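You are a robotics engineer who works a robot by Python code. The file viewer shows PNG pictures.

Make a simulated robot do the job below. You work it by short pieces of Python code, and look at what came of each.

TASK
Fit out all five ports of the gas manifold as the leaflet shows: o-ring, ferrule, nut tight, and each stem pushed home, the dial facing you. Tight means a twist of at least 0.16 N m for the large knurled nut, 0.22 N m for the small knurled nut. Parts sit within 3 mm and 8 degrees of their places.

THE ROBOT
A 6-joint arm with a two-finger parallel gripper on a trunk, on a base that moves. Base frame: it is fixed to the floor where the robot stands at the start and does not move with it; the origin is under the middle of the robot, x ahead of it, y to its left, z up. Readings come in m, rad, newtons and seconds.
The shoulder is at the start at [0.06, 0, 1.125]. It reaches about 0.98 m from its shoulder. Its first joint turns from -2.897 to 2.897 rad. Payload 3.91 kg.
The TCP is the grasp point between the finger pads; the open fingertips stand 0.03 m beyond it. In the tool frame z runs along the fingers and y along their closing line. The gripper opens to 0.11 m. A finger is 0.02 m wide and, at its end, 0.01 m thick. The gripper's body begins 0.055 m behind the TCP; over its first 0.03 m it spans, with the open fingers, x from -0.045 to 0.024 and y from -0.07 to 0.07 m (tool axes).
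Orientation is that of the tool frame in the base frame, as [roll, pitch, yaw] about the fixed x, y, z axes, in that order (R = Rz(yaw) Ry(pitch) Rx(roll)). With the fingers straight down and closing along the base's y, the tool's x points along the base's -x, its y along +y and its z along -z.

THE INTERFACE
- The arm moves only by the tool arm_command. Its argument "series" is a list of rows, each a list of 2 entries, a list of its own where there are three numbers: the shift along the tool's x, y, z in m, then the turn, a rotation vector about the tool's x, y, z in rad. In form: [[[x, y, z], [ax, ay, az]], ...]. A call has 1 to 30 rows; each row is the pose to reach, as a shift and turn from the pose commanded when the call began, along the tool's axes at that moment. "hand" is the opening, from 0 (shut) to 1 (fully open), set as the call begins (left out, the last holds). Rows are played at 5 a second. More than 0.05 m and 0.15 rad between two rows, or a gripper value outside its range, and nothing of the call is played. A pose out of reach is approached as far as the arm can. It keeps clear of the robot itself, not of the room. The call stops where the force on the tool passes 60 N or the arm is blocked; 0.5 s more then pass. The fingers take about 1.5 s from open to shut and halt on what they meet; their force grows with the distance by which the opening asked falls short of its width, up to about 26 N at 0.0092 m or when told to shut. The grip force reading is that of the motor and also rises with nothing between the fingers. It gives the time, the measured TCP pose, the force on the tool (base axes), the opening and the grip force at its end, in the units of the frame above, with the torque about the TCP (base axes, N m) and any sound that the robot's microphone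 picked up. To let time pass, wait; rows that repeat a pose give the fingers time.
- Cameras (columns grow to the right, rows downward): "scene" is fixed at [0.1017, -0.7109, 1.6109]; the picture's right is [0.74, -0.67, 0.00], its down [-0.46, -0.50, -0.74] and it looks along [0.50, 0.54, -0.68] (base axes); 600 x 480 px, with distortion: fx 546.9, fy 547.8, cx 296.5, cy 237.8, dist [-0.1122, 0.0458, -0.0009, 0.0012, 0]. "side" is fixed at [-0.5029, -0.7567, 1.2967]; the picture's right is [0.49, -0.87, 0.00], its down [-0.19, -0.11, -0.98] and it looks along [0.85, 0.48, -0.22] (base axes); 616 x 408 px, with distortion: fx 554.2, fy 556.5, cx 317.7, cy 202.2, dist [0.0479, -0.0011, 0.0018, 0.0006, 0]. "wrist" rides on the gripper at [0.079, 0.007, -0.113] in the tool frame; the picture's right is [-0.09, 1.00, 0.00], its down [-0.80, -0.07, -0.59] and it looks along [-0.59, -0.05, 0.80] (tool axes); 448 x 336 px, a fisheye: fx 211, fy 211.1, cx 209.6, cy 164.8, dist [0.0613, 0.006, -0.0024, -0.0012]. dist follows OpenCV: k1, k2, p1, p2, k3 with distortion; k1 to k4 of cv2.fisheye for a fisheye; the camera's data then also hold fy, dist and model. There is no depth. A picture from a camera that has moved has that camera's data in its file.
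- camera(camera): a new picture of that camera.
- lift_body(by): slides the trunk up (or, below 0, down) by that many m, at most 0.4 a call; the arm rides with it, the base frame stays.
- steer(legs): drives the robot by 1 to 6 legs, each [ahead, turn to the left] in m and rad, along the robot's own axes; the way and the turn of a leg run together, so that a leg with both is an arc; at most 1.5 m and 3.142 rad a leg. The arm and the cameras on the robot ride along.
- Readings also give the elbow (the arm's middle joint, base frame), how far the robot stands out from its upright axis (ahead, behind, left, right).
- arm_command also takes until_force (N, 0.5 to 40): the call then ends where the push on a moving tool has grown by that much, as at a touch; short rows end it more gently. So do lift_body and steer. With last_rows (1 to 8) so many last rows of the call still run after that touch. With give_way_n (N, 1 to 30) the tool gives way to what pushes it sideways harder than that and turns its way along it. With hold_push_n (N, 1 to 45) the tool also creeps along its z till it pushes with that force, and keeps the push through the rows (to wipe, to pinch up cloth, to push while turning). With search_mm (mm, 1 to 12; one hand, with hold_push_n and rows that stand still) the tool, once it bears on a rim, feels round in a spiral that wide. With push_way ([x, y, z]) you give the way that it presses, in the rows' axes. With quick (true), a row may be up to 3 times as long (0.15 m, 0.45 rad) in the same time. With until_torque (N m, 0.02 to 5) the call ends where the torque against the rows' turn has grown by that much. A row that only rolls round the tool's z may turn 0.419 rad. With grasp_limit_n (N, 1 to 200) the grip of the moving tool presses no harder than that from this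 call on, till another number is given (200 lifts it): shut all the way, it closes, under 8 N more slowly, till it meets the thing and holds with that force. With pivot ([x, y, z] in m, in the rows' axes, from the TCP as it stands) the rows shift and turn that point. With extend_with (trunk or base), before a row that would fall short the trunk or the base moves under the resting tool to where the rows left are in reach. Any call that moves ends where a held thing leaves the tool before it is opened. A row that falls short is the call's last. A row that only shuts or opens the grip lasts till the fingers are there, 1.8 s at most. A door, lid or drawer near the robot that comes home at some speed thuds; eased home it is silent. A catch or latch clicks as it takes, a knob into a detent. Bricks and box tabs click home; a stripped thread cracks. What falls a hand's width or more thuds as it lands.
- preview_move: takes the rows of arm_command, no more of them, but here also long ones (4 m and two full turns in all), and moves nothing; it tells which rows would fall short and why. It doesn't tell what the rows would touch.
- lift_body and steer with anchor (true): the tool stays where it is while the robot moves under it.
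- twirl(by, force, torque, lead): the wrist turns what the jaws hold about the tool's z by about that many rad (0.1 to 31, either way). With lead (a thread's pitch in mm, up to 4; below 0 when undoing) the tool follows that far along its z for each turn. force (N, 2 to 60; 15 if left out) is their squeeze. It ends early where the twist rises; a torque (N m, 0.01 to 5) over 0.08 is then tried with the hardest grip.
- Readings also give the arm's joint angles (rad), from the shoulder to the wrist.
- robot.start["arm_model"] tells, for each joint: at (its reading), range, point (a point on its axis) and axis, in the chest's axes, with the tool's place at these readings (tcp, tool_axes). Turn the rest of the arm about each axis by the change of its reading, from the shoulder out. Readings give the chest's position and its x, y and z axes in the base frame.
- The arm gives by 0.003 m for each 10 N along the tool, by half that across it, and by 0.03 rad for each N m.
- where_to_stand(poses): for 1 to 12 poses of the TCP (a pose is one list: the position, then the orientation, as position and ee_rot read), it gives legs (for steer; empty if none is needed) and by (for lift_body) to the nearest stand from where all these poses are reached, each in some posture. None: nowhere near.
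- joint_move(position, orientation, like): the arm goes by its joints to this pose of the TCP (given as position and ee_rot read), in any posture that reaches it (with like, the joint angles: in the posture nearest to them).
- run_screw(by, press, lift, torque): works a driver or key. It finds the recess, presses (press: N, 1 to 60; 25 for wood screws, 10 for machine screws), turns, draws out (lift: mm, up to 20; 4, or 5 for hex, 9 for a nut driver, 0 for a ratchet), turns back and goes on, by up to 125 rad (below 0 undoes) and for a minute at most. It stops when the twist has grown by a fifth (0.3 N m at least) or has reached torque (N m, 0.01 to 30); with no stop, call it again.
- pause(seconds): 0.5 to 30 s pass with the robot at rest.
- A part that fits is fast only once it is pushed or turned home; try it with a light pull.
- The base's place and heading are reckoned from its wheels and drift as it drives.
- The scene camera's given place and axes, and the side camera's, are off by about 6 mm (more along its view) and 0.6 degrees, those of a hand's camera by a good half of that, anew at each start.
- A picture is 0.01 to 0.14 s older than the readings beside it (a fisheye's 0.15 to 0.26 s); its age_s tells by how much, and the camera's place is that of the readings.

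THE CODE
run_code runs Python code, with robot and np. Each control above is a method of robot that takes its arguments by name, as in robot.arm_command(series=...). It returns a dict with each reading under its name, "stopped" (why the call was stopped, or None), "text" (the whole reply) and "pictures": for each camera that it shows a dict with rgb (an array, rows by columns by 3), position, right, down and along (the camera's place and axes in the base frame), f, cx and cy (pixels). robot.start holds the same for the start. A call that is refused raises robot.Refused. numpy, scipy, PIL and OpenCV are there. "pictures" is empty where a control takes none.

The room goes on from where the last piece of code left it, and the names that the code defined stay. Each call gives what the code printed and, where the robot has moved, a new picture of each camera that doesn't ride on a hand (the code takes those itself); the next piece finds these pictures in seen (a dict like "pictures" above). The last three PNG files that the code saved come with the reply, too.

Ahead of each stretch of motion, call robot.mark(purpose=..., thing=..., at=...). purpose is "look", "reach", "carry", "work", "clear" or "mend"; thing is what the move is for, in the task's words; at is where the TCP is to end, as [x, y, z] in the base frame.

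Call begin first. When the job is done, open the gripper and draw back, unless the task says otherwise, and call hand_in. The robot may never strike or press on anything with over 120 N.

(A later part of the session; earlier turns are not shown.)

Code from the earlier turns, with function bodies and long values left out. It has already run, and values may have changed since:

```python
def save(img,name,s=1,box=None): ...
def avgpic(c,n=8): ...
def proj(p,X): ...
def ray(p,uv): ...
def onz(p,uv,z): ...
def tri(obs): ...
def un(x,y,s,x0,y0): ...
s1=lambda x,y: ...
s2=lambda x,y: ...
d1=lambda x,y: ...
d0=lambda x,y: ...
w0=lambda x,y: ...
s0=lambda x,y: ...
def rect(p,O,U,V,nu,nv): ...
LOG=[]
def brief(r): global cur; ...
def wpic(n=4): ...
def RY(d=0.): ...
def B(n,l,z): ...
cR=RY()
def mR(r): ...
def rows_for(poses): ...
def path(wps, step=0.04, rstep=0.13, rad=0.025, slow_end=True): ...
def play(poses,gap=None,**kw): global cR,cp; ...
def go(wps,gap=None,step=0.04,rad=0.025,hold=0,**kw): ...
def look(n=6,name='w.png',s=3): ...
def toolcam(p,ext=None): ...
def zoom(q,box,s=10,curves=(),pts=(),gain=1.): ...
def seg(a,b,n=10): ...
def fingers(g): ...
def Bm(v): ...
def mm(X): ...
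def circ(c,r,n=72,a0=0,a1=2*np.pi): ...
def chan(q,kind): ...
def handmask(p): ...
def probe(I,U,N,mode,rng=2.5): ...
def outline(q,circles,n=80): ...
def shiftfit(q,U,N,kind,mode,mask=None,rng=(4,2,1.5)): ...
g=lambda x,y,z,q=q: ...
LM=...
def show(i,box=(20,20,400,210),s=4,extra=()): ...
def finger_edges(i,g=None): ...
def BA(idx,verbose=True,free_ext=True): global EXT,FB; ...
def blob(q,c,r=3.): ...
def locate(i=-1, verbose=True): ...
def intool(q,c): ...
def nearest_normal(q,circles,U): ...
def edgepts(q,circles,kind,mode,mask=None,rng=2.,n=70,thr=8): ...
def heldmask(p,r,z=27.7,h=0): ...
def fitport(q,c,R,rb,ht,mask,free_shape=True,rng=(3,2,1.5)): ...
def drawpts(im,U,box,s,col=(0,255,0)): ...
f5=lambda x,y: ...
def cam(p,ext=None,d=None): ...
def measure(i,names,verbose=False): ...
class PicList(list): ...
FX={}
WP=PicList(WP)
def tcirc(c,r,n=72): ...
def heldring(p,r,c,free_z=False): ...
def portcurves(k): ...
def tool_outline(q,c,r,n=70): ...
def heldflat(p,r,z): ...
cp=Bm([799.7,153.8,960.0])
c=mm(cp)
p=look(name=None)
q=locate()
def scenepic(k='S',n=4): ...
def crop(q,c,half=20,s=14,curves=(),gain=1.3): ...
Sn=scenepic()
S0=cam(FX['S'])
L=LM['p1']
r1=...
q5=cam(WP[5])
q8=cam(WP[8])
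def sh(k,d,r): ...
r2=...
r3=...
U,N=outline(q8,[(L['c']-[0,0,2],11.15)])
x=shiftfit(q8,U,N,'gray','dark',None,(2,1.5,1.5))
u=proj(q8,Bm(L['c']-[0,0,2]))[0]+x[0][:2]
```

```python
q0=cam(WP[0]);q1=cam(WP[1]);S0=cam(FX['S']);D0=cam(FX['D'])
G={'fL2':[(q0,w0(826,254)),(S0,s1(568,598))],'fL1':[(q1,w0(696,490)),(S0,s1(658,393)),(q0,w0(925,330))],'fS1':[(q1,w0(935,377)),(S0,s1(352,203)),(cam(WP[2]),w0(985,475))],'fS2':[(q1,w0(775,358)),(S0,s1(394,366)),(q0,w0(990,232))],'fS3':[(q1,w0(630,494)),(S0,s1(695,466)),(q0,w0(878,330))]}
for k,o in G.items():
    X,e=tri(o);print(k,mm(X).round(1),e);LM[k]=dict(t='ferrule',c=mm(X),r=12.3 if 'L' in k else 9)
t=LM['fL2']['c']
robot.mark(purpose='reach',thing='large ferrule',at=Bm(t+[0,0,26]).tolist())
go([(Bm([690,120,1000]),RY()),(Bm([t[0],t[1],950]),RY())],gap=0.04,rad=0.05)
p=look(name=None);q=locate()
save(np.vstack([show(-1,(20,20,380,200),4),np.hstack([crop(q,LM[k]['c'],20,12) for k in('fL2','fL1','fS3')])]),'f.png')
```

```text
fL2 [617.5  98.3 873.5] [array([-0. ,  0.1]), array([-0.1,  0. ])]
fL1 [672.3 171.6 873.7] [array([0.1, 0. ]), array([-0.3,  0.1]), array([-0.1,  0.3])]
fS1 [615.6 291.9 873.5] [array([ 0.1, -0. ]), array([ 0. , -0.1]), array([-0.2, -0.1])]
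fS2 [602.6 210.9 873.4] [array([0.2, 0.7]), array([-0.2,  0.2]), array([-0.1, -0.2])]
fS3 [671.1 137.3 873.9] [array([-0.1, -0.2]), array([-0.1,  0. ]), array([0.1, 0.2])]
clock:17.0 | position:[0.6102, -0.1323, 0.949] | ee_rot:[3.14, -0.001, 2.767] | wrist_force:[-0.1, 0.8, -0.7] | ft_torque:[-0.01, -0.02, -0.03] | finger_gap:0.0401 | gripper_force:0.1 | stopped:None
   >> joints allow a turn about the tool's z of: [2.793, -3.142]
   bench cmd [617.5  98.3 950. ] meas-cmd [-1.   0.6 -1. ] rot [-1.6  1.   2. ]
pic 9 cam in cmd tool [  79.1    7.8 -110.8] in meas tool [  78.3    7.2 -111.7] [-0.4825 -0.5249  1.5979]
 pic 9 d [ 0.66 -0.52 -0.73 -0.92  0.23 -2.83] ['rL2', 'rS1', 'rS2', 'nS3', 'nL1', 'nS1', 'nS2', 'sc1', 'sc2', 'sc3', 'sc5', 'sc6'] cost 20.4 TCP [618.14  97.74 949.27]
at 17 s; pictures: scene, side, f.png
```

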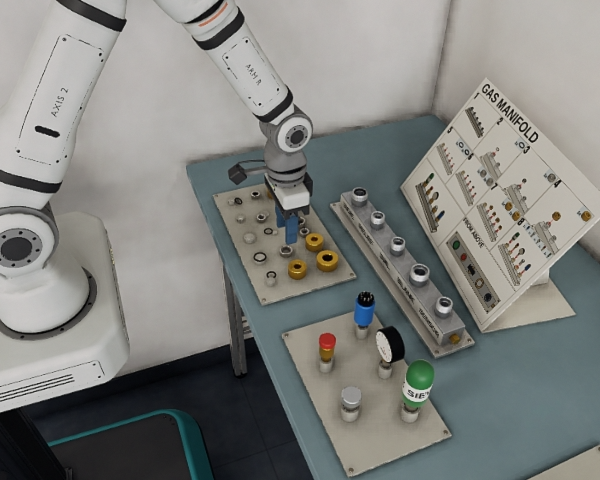

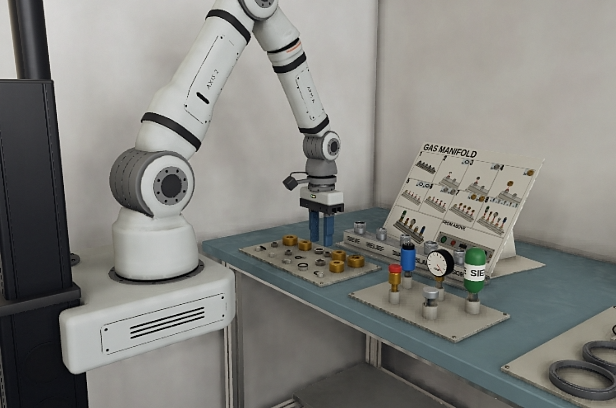

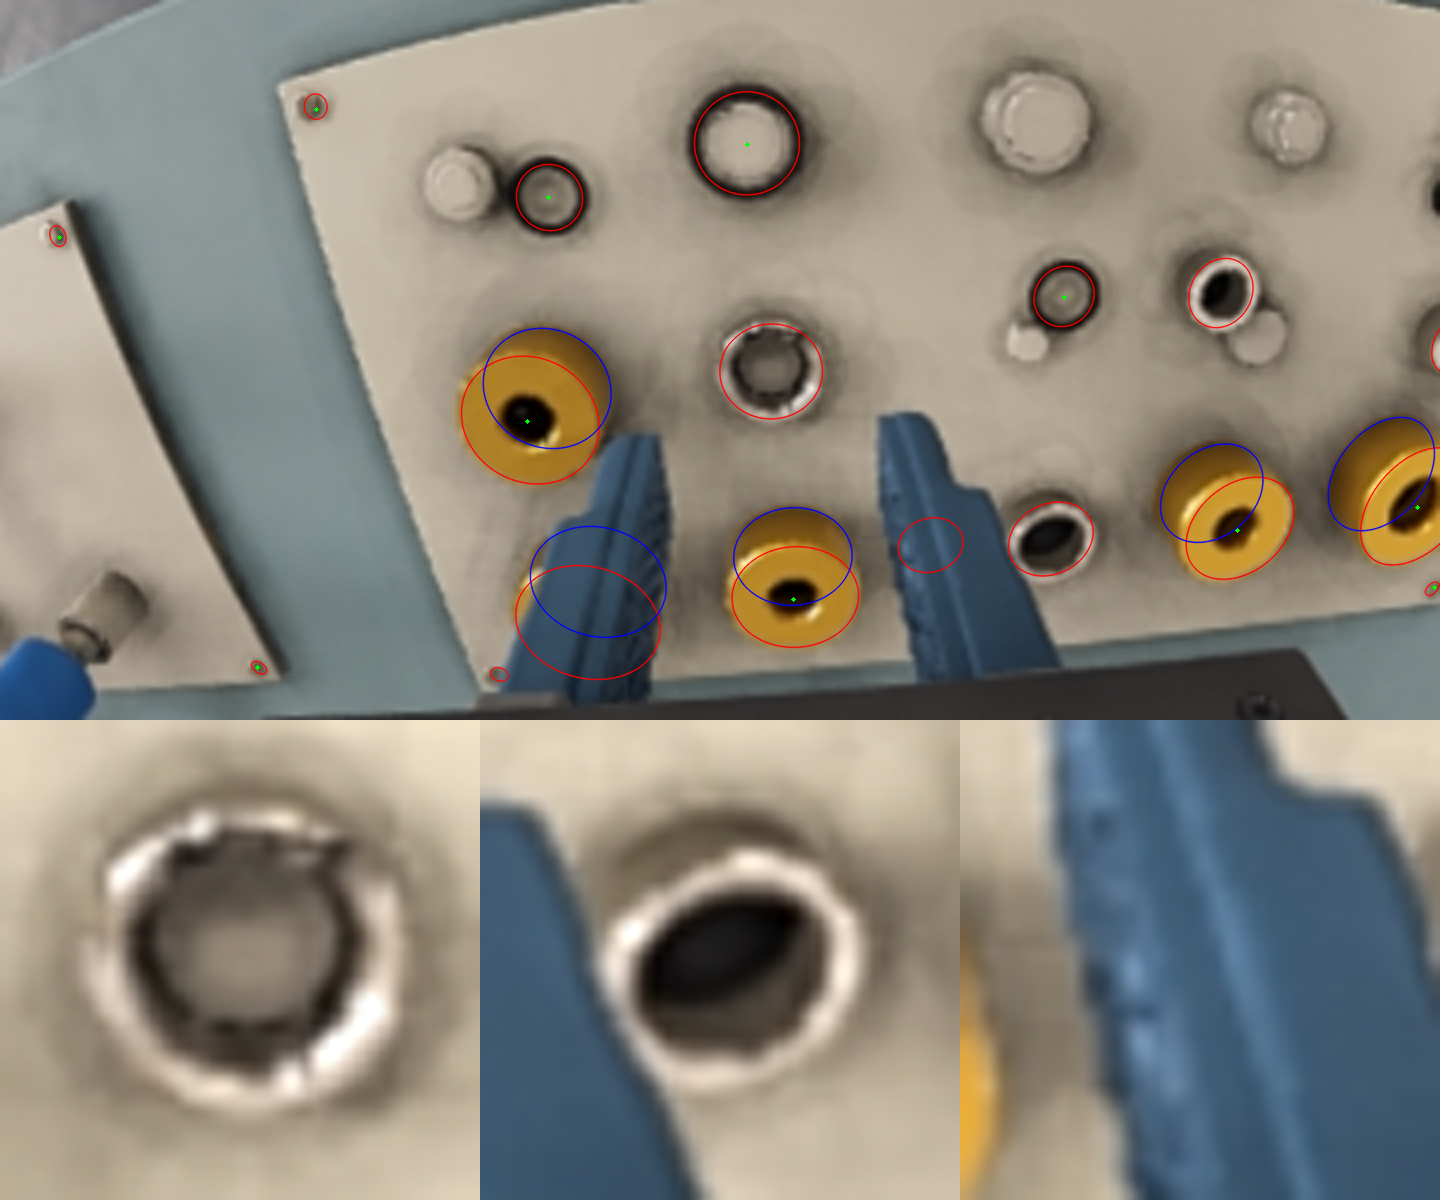

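```python
def fitcirc(q,c,r,mode,kind='gray',mask=None,rng=(2,1.5,1.5)):
    c=np.array(c,float)
    for it in range(2):
        U,N=outline(q,[(c,r)]);res=shiftfit(q,U,N,kind,mode,mask,rng)
        if res is None: return None
        x,e,fr=res;c=mm(onz(q,proj(q,Bm(c))[0]+x[:2],c[2]/1000))
    return c,round(r+x[2]*np.linalg.norm(Bm(c)-q['position'])/q['f']*1000,2),round(e,2),fr
for k in('fL1','fL2','fS1','fS2','fS3'): LM[k]['c'][2]=873.6
for i in(9,0):
    q=cam(WP[i]);print(fitcirc(q,LM['fL2']['c'],11.2,'bright'),fitcirc(q,LM['fL2']['c'],9.8,'up'),fitcirc(q,LM['fL2']['c'],12.6,'down'))
q=cam(WP[9]);LM['fL2']['c']=fitcirc(q,LM['fL2']['c'],11.2,'bright')[0]
t=LM['fL2']['c'].copy();t[2]=901.1;t-=np.array([0.3,-0.5,-0.5])
go([(Bm(t+[0,0,20]),RY()),(Bm(t),RY())],gap=0.034,step=0.02)
p=look(name=None);q=locate();print(intool(q,LM['fL2']['c']))
L=LM['fL2'];save(crop(q,L['c'],35,14,[(circ(L['c'],12.6),(255,0,0)),(circ(L['c'],9.7),(255,0,0)),(circ(L['c']-[0,0,8.5],12.6),(0,0,255))]),'f.png')
```

```text
(array([616.59126529,  97.95242025, 873.6       ]), np.float64(11.46), np.float64(0.19), np.float64(0.8)) (array([616.59566208,  97.4988937 , 873.6       ]), np.float64(10.18), np.float64(0.28), np.float64(0.9625)) (array([617.24462267,  97.89577846, 873.6       ]), np.float64(12.8), np.float64(0.26), np.float64(0.9))
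(array([617.35319271,  98.65788378, 873.6       ]), np.float64(11.29), np.float64(0.11), np.float64(0.9375)) (array([617.24082668,  98.40878442, 873.6       ]), np.float64(9.16), np.float64(0.1), np.float64(1.0)) (array([617.61510806,  98.65279196, 873.6       ]), np.float64(12.83), np.float64(0.11), np.float64(0.9125))
clock:18.4 | position:[0.6106, -0.1323, 0.9009] | ee_rot:[-3.141, -0.003, 2.767] | wrist_force:[0.7, 0.7, -0.1] | ft_torque:[0.01, 0.02, 0.04] | finger_gap:0.0338 | gripper_force:0.0 | stopped:None
   >> joints allow a turn about the tool's z of: [2.793, -3.142]
   bench cmd [616.3  98.5 901.6] meas-cmd [ 0.6  0.6 -0.7] rot [0.6 3.  2. ]
pic 10 cam in cmd tool [  78.9    8.1 -111.8] in meas tool [  79.8    7.3 -112.3] [-0.4805 -0.526   1.5987]
 pic 10 d [ 0.19 -0.4  -0.79 -0.39  0.56 -1.23] ['rL2', 'rS1', 'rS2', 'nS3', 'nL1', 'sc1'] cost 15.1 TCP [616.48  98.06 900.81]
[-0.12480303 -0.0919043  27.2102996 ]
at 18 s; pictures: scene, side, f.png
```

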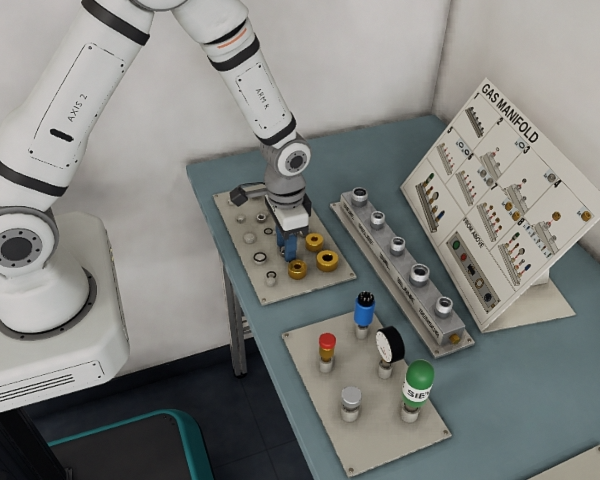

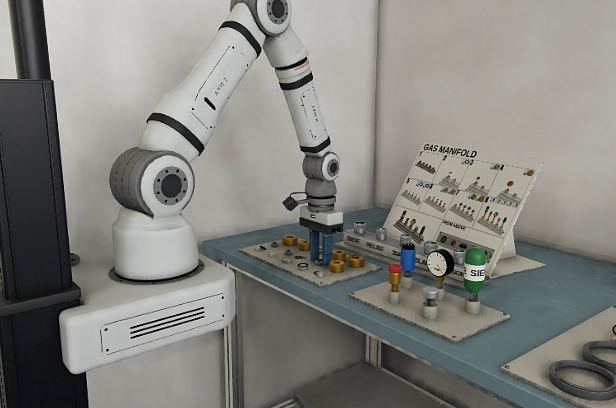

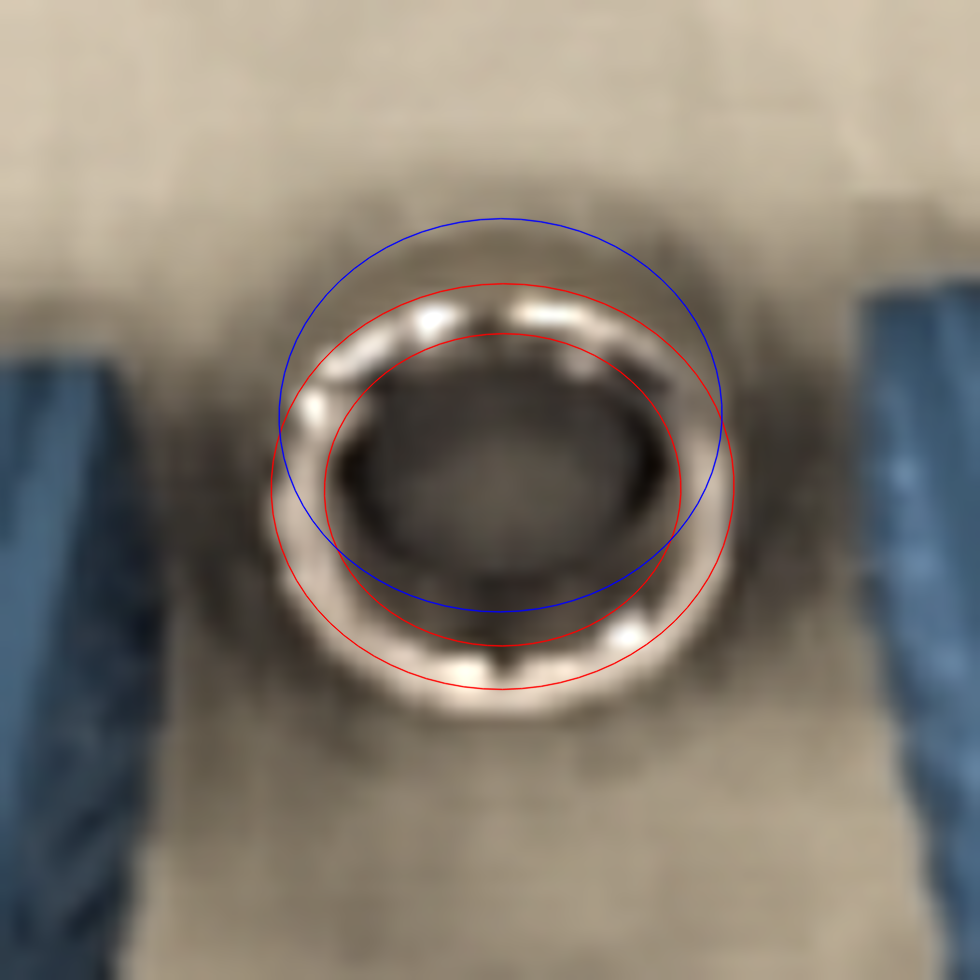

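```python
def tri_circ(k,idx,r,mode,kind='gray'):
    o=[]
    for i in idx:
        q=cam(WP[i]);f=fitcirc(q,LM[k]['c'],r,mode,kind)
        if f: o.append((q,proj(q,Bm(f[0]))[0]))
    X,e=tri(o);print(k,mm(X).round(2),e);return mm(X)
LM['fL2']['c']=tri_circ('fL2',[0,9,10,'S'],11.3,'bright')
ft=intool(cam(WP[10]),LM['fL2']['c']);print('ferrule top in tool',ft,'tray in tool',intool(cam(WP[10]),[617,98,865.1]))
play([(cp,cR)]*4,gap=0.0,grasp_limit_n=12)
LM['fL2']['gone']=len(WP)
robot.mark(purpose='carry',thing='large ferrule',at=Bm([799,154,963]).tolist())
c=mm(cp);t=LM['p1']['c']+[-1,-0.3,0]
go([(Bm(c+[0,0,50]),RY()),(Bm([740,137,1005]),RY()),(Bm([t[0],t[1],1005]),RY()),(Bm([t[0],t[1],973]),RY())],rad=0.03)
p=look(name=None);p['held']=(14.5,36,9);q=locate();print(intool(q,LM['p1']['c']))
def heldcirc(p,r,z,mode='bright',kind='gray',c0=(0,0),rng=(2.5,1.5,1.5)):
    q=toolcam(p);c=np.array([c0[0],c0[1],z])
    for it in range(2):
        U,N=tool_outline(q,c,r);x,e,fr=shiftfit(q,U,N,kind,mode,None,rng)
        c=onz(q,proj(q,c/1000)[0]+x[:2],z/1000)*1000
    return c.round(2),round(x[2],2),round(e,2)
h=heldcirc(p,11.3,ft[2]);print(h)
qt=toolcam(p);pt=intool(q,LM['p1']['c'])
save(zoom(qt,np.array([173,95,253,170]),14,[(tcirc(h[0],12.6),(0,255,0)),(tcirc(h[0]+[0,0,9.3],12.6),(0,0,255)),(tcirc(pt,16.35),(255,0,0)),(tcirc(pt+[0,0,12.2],16.35),(255,0,0))],gain=1.3),'f.png')
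```

```text
fL2 [616.46  98.15 875.52] [array([ 0. , -0.2]), array([0.2, 0.6]), array([-0.1,  0.5]), array([-0.2,  0.2])]
ferrule top in tool [ 0.01274975  0.10767026 25.2884801 ] tray in tool [-0.53822581 -0.04049252 35.71005056]
clock:20.0 | position:[0.609, -0.1322, 0.9021] | ee_rot:[-3.141, -0.003, 2.767] | wrist_force:[-0.2, -0.1, -0.5] | ft_torque:[0.03, 0.02, 0.0] | finger_gap:0.0247 | gripper_force:9.7 | stopped:None
   >> mean force: [-0.03, 0.11, -0.06] / joints allow a turn about the tool's z of: [2.793, -3.142]
   bench cmd [616.3  98.5 901.6] meas-cmd [-1.   0.1  0.5] rot [0.6 3.  2. ]
clock:22.2 | position:[0.8009, -0.1477, 0.9733] | ee_rot:[-3.141, -0.003, 2.767] | wrist_force:[0.2, -1.1, 0.0] | ft_torque:[-0.03, 0.0, -0.01] | finger_gap:0.0247 | gripper_force:10.0 | stopped:None
   >> joints allow a turn about the tool's z of: [2.793, -3.142]
   bench cmd [798.5 153.8 973. ] meas-cmd [1.2 0.1 0.3] rot [0.6 3.  2. ]
pic 11 cam in cmd tool [  77.7    7.6 -113.6] in meas tool [  79.3    7.3 -113.1] [-0.4821 -0.5235  1.5994]
 pic 11 d [ 2.07 -0.52  3.57 -1.43  0.9   0.01] ['nL2', 'p2', 'p3', 'sc3', 'sc4', 'sc6', 'ms2'] cost 10.3 TCP [800.53 153.33 976.57]
[ 1.02393938  0.8885931  47.41855179]
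(array([-0.09,  0.12, 25.29]), np.float64(0.85), np.float64(0.19))
at 22 s; pictures: scene, side, f.png
```

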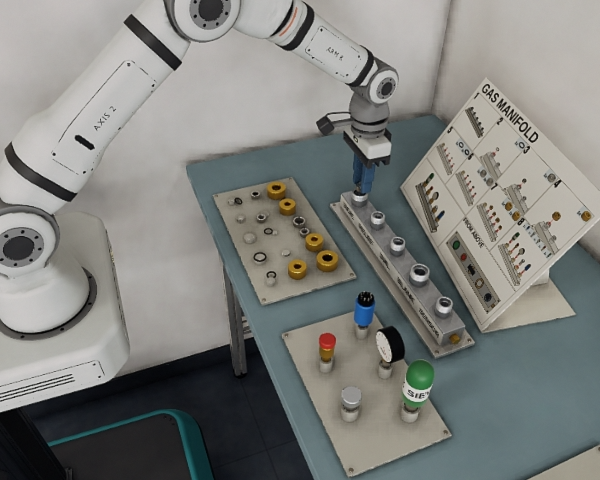

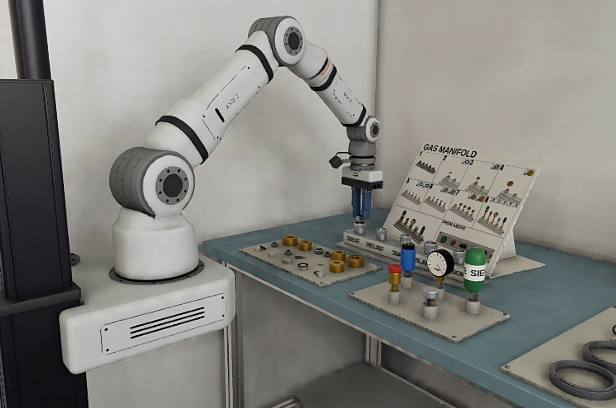

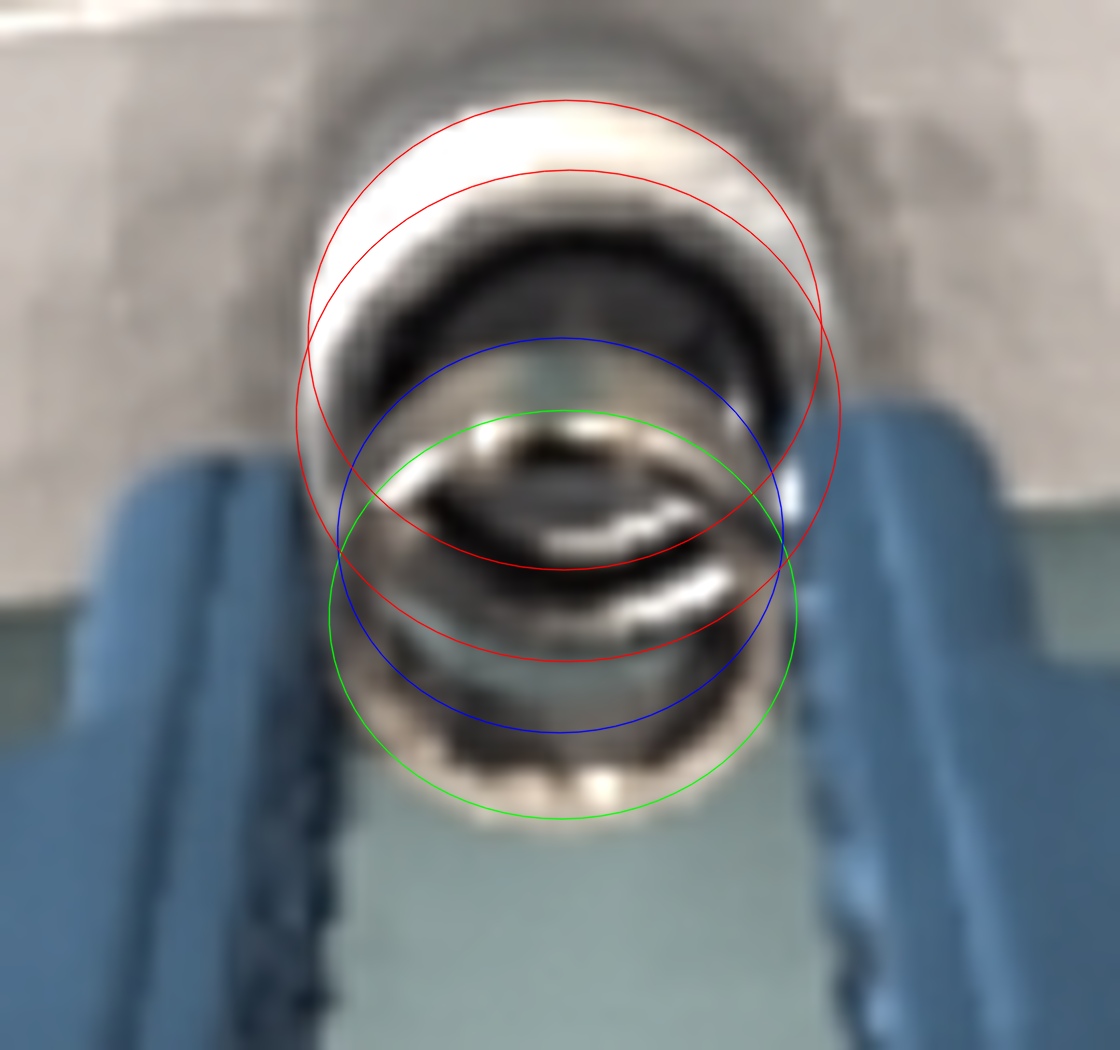

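```python
c=mm(cp)+[-0.6,0.6,-6.5]
go([(Bm(c),RY())],step=0.004,hold=1)
p=look(name=None);p['held']=(14.5,36,9);q=locate();pt=intool(q,LM['p1']['c']);print(pt)
h=heldcirc(p,11.5,25.6);print(h)
qt=toolcam(p)
save(zoom(qt,np.array([173,95,253,170]),14,[(tcirc(h[0],12.6),(0,255,0)),(tcirc(h[0]+[0,0,9.3],12.6),(0,0,255)),(tcirc(pt,16.35),(255,0,0)),(tcirc(pt+[0,0,12.2],16.35),(255,0,0))],gain=1.3),'f.png')
```

```text
clock:23.0 | position:[0.7991, -0.1474, 0.9654] | ee_rot:[-3.141, -0.003, 2.767] | wrist_force:[0.3, 0.1, 0.3] | ft_torque:[0.0, 0.0, -0.03] | finger_gap:0.0247 | gripper_force:10.1 | stopped:None
   >> joints allow a turn about the tool's z of: [2.793, -3.142]
   bench cmd [797.9 154.4 966.5] meas-cmd [ 0.1 -0.8 -1.1] rot [0.6 3.  2. ]
pic 12 cam in cmd tool [  77.6    6.8 -111.5] in meas tool [  78.     7.4 -112.4] [-0.479  -0.5243  1.6   ]
 pic 12 d [ 1.41 -1.39  0.85 -0.47 -0.24 -0.16] ['nL2', 'p2', 'p3', 'sc3', 'sc4', 'ms1', 'ms2'] cost 10.3 TCP [799.27 153.06 967.35]
[-0.18163491  1.10376509 38.19800136]
(array([-0.23,  0.24, 25.6 ]), np.float64(0.58), np.float64(0.21))
at 23 s; pictures: scene, side, f.png
```

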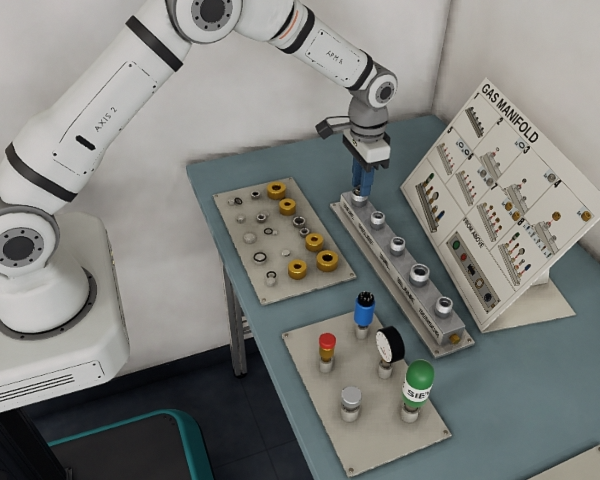

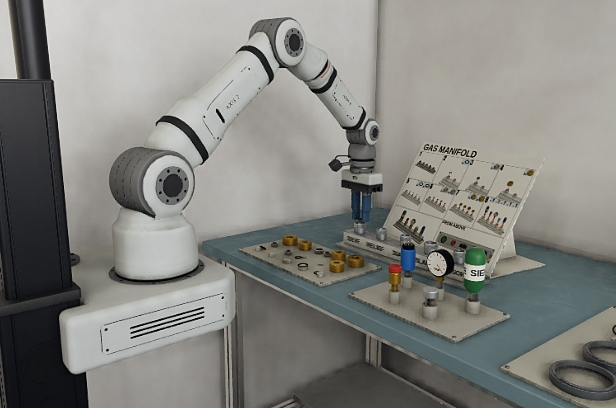

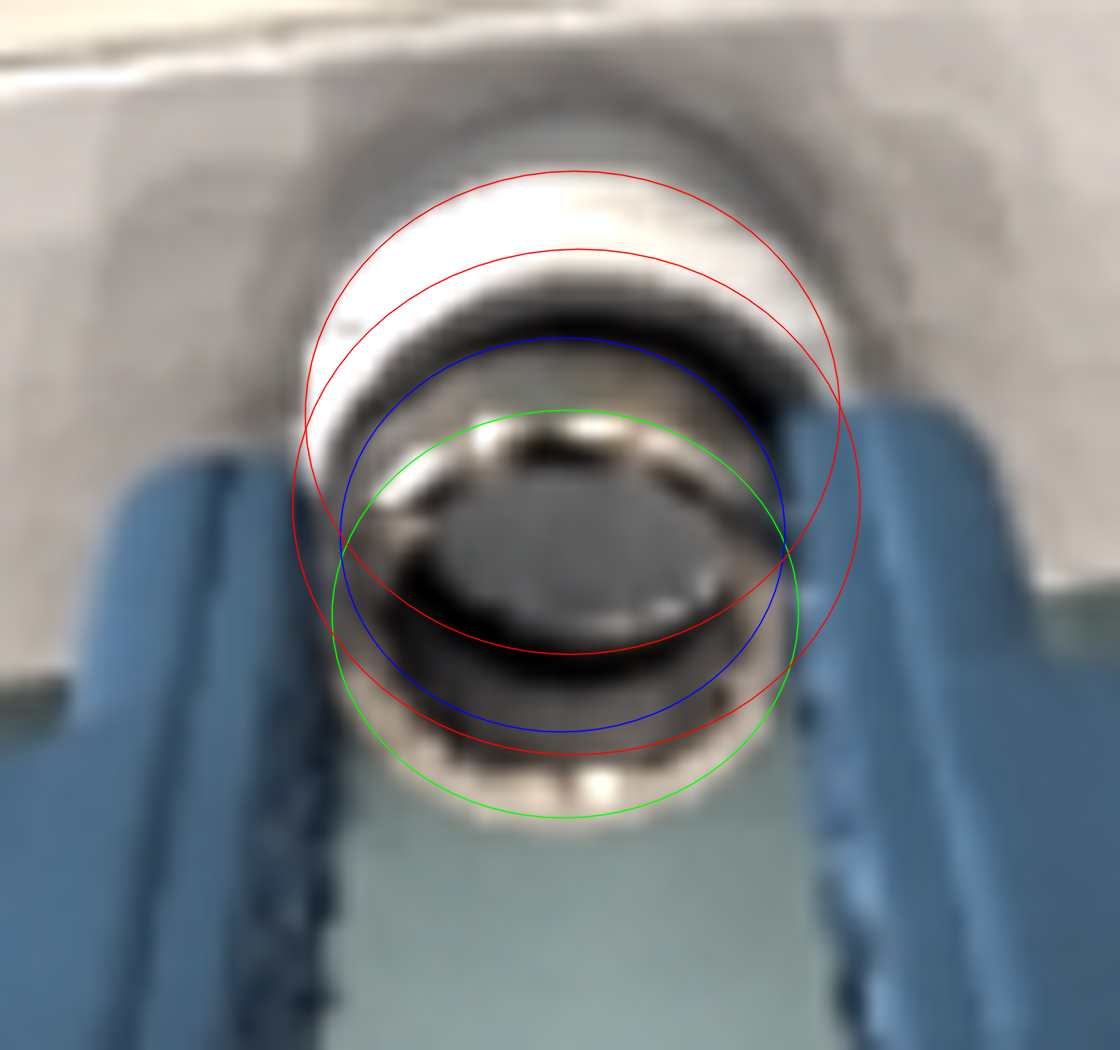

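```python
c=mm(cp)+[0,0.9,0]
def down_touch(c,zs,f=3,R=None,**kw):
    global cp
    R=cR.copy() if R is None else R
    ps=[(Bm(c-[0,0,z]),R) for z in zs];r=play(ps,until_force=f,**kw)
    if r['stopped']:
        import re
        j=int(re.search(r'row (\d+)',r['stopped']).group(1))-1;j=min(j,len(zs)-1)
        zr=c[2]-mm(r['position'])[2];z=np.clip(zr+0.3,(zs[j-2] if j>1 else 0),zs[j]);cp=Bm(c-[0,0,z]);LOG[-1]['cp']=cp.copy();print('   touch after',round(z,1),'mm; cmd',mm(cp).round(1))
    return r
down_touch(c,[0.7,1.5,2.3,3.1,3.9,4.7,5.5,6.3,7.1,7.9,8.7],3)
p=look(name=None);p['held']=(14.5,36,9);p['sig']=np.array([1.5]*3+[2.]*3);q=locate();pt=intool(q,LM['p1']['c']);print(pt)
h=heldcirc(p,11.5,25.6);print(h)
qt=toolcam(p)
save(zoom(qt,np.array([173,95,253,170]),14,[(tcirc(h[0],12.6),(0,255,0)),(tcirc(h[0]+[0,0,9.3],12.6),(0,0,255)),(tcirc(pt,16.35),(255,0,0)),(tcirc(pt+[0,0,12.2],16.35),(255,0,0))],gain=1.3),'f.png')
```

```text
clock:24.8 | position:[0.8004, -0.1456, 0.965] | ee_rot:[-3.141, -0.003, 2.767] | wrist_force:[-0.2, 0.6, 1.2] | ft_torque:[0.01, -0.04, 0.02] | finger_gap:0.0247 | gripper_force:10.1 | stopped:stopped in row 7: the force on the tool changed by as much as was asked; the commanded pose now lies on the row's line, as far along as the tool got
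   >> joints allow a turn about the tool's z of: [2.793, -3.142] / stopped in row 7: the force on the tool changed by as much as was asked; the commanded pose now lies on the row's line, as far along as the tool got
   (cmd pose now unknown: resync)
   bench cmd [798.5 155.8 965. ] meas-cmd [0. 0. 0.] rot [0.6 3.  2. ]
   touch after 3.9 mm; cmd [797.9 155.3 962.6]
pic 13 cam in cmd tool [  79.6    6.1 -112.5] in meas tool [  80.5    5.5 -109.9] [-0.4815 -0.5254  1.5997]
 pic 13 d [ 0.49 -1.18  1.98  0.17 -0.43 -0.02] ['nL2', 'p2', 'p3', 'sc3', 'sc4', 'ms1', 'ms2'] cost 7.5 TCP [798.36 154.16 964.58]
[-1.09093641 -0.02200169 35.429566  ]
(array([-0.22,  0.04, 25.6 ]), np.float64(0.57), np.float64(0.18))
at 25 s; pictures: scene, side, f.png
```

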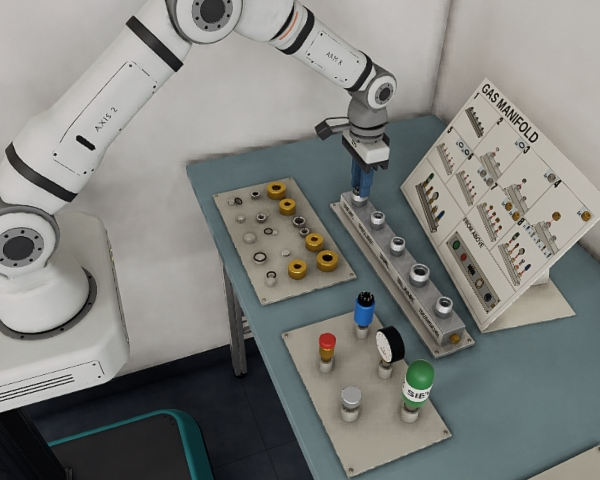

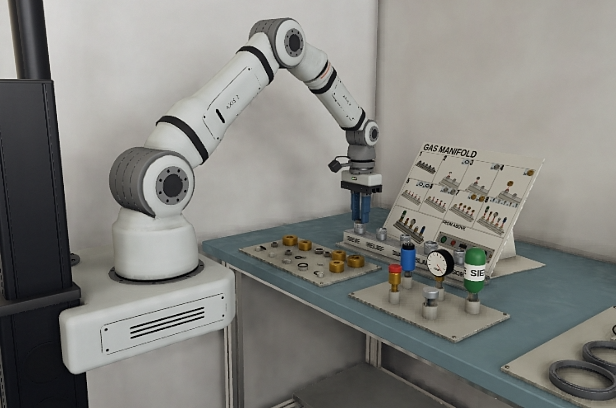

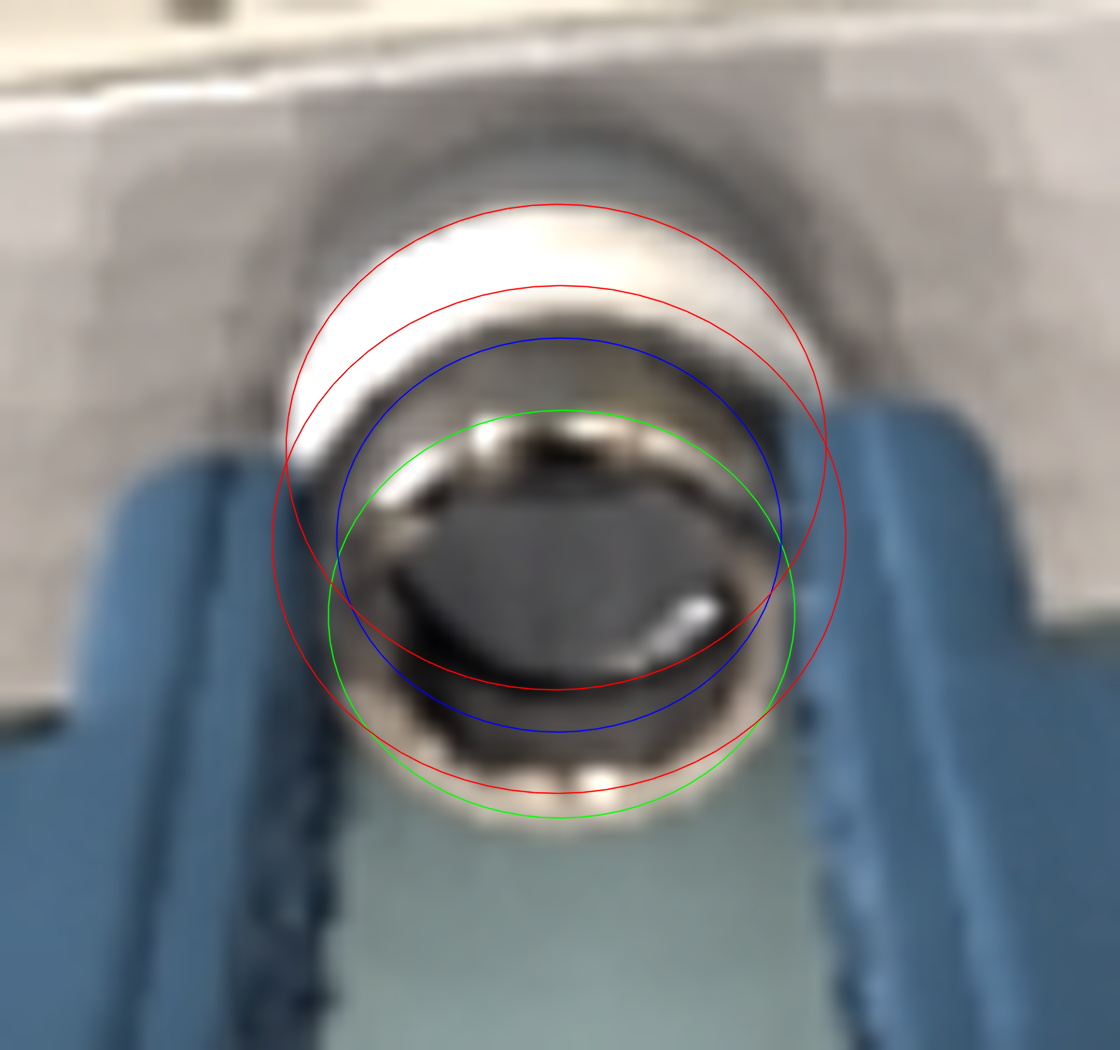

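```python
cp=Bm([797.9,155.3,963.3])
c=mm(cp)+[1.1,0,0]
down_touch(c,[-0.6,-0.6,0.1,0.8,1.5,2.2,2.9,3.6,4.3,5],5)
p=look(name=None);p['held']=(14.5,36,9);p['sig']=np.array([1.5]*3+[2.]*3);q=locate();pt=intool(q,LM['p1']['c']);print(pt)
h=heldcirc(p,11.5,25.6);print(h)
qt=toolcam(p)
save(zoom(qt,np.array([173,95,253,170]),14,[(tcirc(h[0],12.6),(0,255,0)),(tcirc(h[0]+[0,0,9.3],12.6),(0,0,255)),(tcirc(pt,16.35),(255,0,0)),(tcirc(pt+[0,0,12.2],16.35),(255,0,0))],gain=1.3),'f.png')
```

```text
clock:27.1 | position:[0.8012, -0.145, 0.9635] | ee_rot:[-3.141, -0.003, 2.767] | wrist_force:[-0.5, 0.7, 1.5] | ft_torque:[0.0, 0.05, 0.02] | finger_gap:0.0247 | gripper_force:10.2 | stopped:stopped in row 9: the force on the tool changed by as much as was asked; the commanded pose now lies on the row's line, as far along as the tool got
   >> joints allow a turn about the tool's z of: [2.793, -3.142] / stopped in row 9: the force on the tool changed by as much as was asked; the commanded pose now lies on the row's line, as far along as the tool got
   (cmd pose now unknown: resync)
   bench cmd [799.  156.6 963.5] meas-cmd [0. 0. 0.] rot [0.6 3.  2. ]
   touch after 2.9 mm; cmd [799.  155.3 960.4]
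pic 14 cam in cmd tool [  79.     7.6 -114.5] in meas tool [  79.3    6.  -111.2] [-0.4808 -0.5239  1.6   ]
 pic 14 d [ 0.29 -0.14  4.02  0.09  0.1  -0.45] ['nL2', 'p2', 'p3', 'sc3', 'sc4', 'ms1', 'ms2'] cost 7.0 TCP [799.29 155.16 964.42]
[-0.18178398 -1.01926953 35.26994923]
(array([-0.32,  0.17, 25.6 ]), np.float64(0.57), np.float64(0.2))
at 27 s; pictures: scene, side, f.png
```

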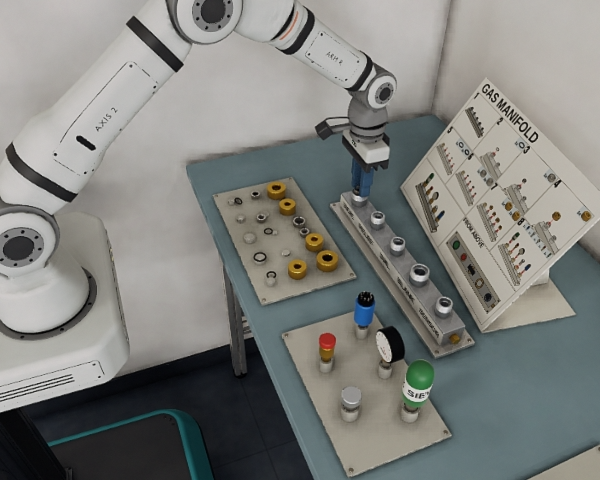

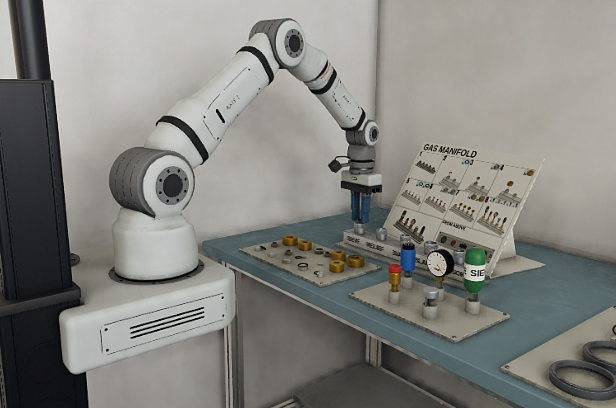

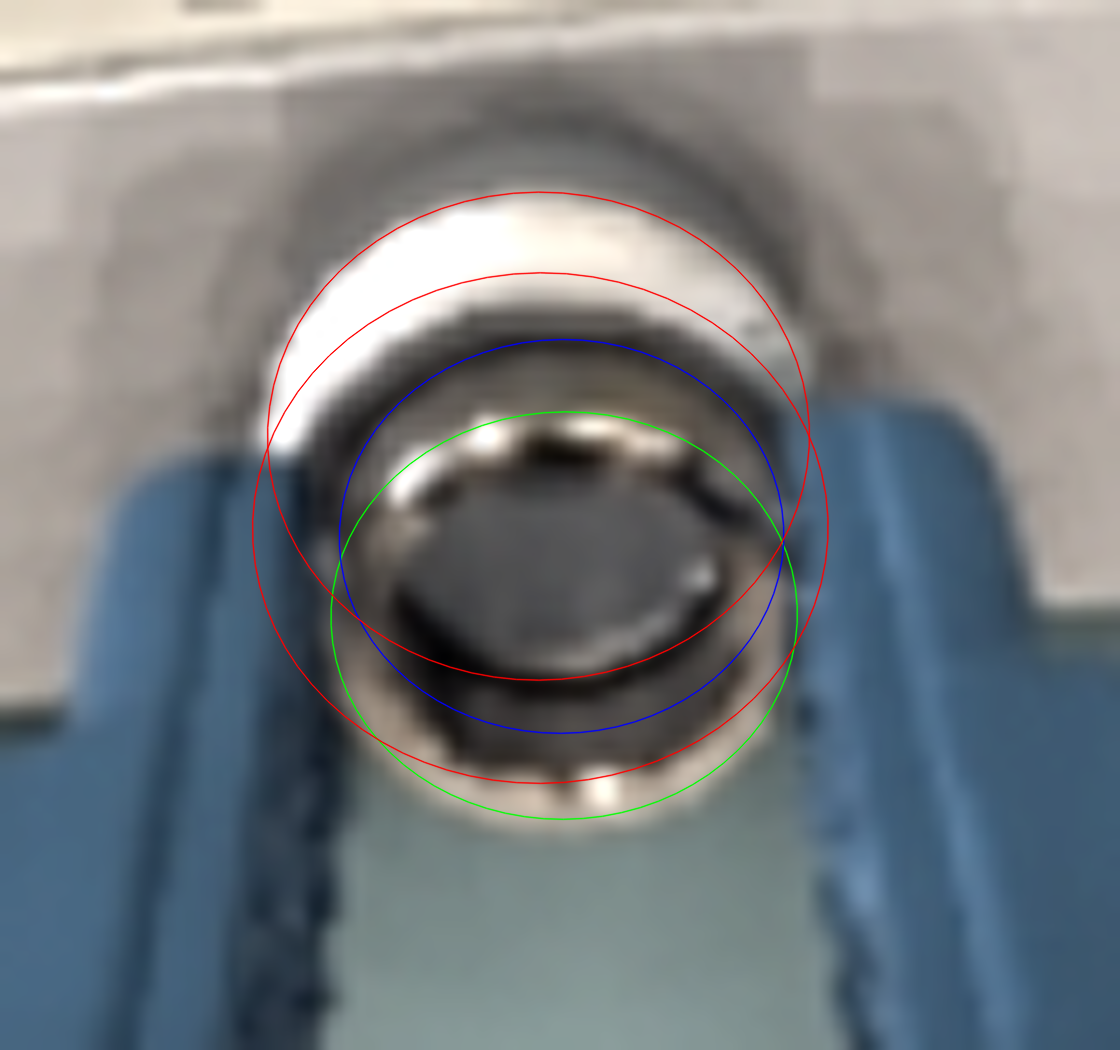

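```python
cp=Bm([799.0,155.3,963.8]);c=mm(cp)
r=play([(Bm(c+[0,dl,0]),RY()) for dl in(-.4,-.8,-1.2,-1.5,-1.5,-1.5)],hold_push_n=3)
cp=Bm(c+[0,-1.5,-0.6])
p=look(name=None);p['held']=(14.5,36,9);p['sig']=np.array([1.5]*3+[2.]*3);q=locate();pt=intool(q,LM['p1']['c']);print(pt)
h=heldcirc(p,11.5,25.6);print(h)
qt=toolcam(p)
save(zoom(qt,np.array([173,95,253,170]),14,[(tcirc(h[0],12.6),(0,255,0)),(tcirc(h[0]+[0,0,9.3],12.6),(0,0,255)),(tcirc(pt,16.35),(255,0,0)),(tcirc(pt+[0,0,12.2],16.35),(255,0,0))],gain=1.3),'f.png')
```

```text
clock:28.5 | position:[0.8011, -0.1453, 0.9635] | ee_rot:[3.139, 0.0, 2.768] | wrist_force:[-0.6, 1.0, 3.5] | ft_torque:[0.03, -0.03, 0.0] | finger_gap:0.0247 | gripper_force:10.1 | stopped:None
   >> mean force: [0.92, 1.37, 2.95] / joints allow a turn about the tool's z of: [2.793, -3.142]
   (cmd pose now unknown: resync)
   bench cmd [799.  156.3 963.5] meas-cmd [0. 0. 0.] rot [-2.6 -0.   1. ]
pic 15 cam in cmd tool [  79.9    8.5 -111.6] in meas tool [  80.     6.2 -111.3] [-0.4836 -0.5251  1.5994]
 pic 15 d [ 0.37  1.19  1.31  2.08 -0.68 -0.99] ['nL2', 'p2', 'p3', 'sc3', 'sc4', 'ms1', 'ms2'] cost 11.1 TCP [799.37 154.99 964.51]
[-0.0725705  -0.91667741 35.35575239]
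(array([-0.32,  0.17, 25.6 ]), np.float64(0.59), np.float64(0.21))
at 29 s; pictures: scene, side, f.png
```

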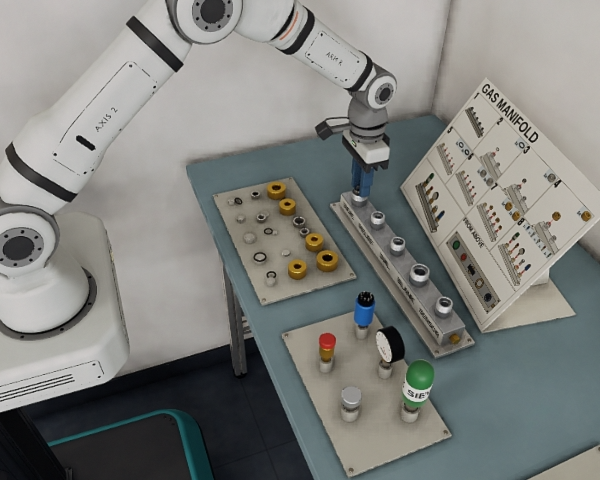

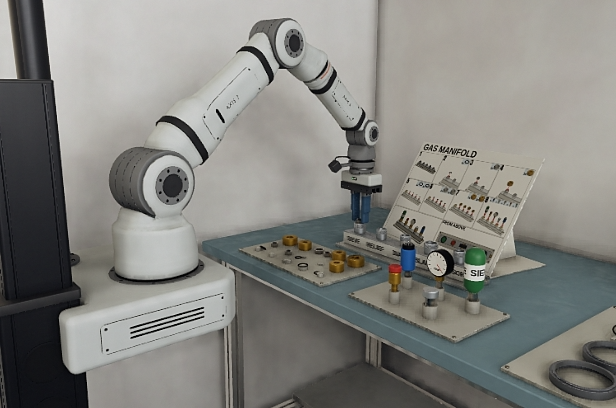

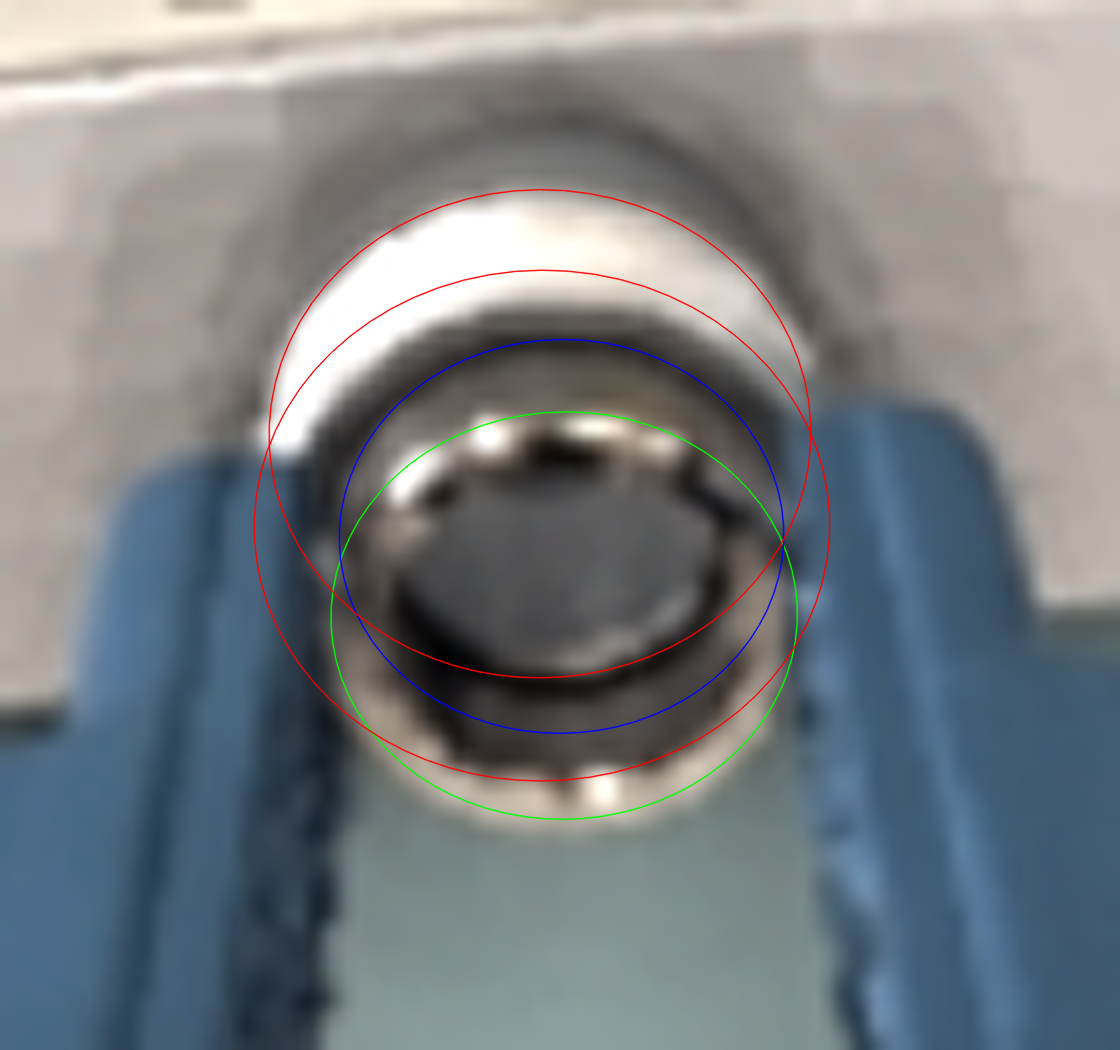

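```python
c=mm(cp)
down_touch(c,[-1.6,-1.6,-0.8,0,0.7,1.4,2.1,2.8,3.5,4.2],3)
p=look(name=None);p['held']=(14.5,36,9);p['sig']=np.array([1.5]*3+[2.]*3);q=locate();pt=intool(q,LM['p1']['c']);print(pt)
h=heldcirc(p,11.5,25.6);print(h)
qt=toolcam(p)
save(zoom(qt,np.array([173,95,253,170]),14,[(tcirc(h[0],12.6),(0,255,0)),(tcirc(h[0]+[0,0,9.3],12.6),(0,0,255)),(tcirc(pt,16.35),(255,0,0)),(tcirc(pt+[0,0,12.2],16.35),(255,0,0))],gain=1.3),'f.png')
```

```text
clock:30.3 | position:[0.7994, -0.1466, 0.963] | ee_rot:[3.14, -0.001, 2.766] | wrist_force:[-1.2, 0.7, 1.8] | ft_torque:[-0.02, 0.04, 0.0] | finger_gap:0.0247 | gripper_force:10.3 | stopped:stopped in row 7: the force on the tool changed by as much as was asked; the commanded pose now lies on the row's line, as far along as the tool got
   >> joints allow a turn about the tool's z of: [2.793, -3.142] / stopped in row 7: the force on the tool changed by as much as was asked; the commanded pose now lies on the row's line, as far along as the tool got
   (cmd pose now unknown: resync)
   bench cmd [797.9 154.5 963. ] meas-cmd [0. 0. 0.] rot [-1.6  1.   3. ]
   touch after 0.7 mm; cmd [799.  153.8 962.5]
pic 16 cam in cmd tool [  79.3    8.1 -112.4] in meas tool [  78.3    7.4 -111.8] [-0.4814 -0.5249  1.6006]
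 pic 16 d [0.07 0.23 1.83 0.3  0.09 0.45] ['nL2', 'p2', 'p3', 'sc3', 'sc4', 'ms1', 'ms2'] cost 6.4 TCP [799.07 154.03 964.33]
[-0.39547122  0.10894728 35.17938285]
(array([-0.27,  0.19, 25.6 ]), np.float64(0.57), np.float64(0.22))
at 30 s; pictures: scene, side, f.png
```

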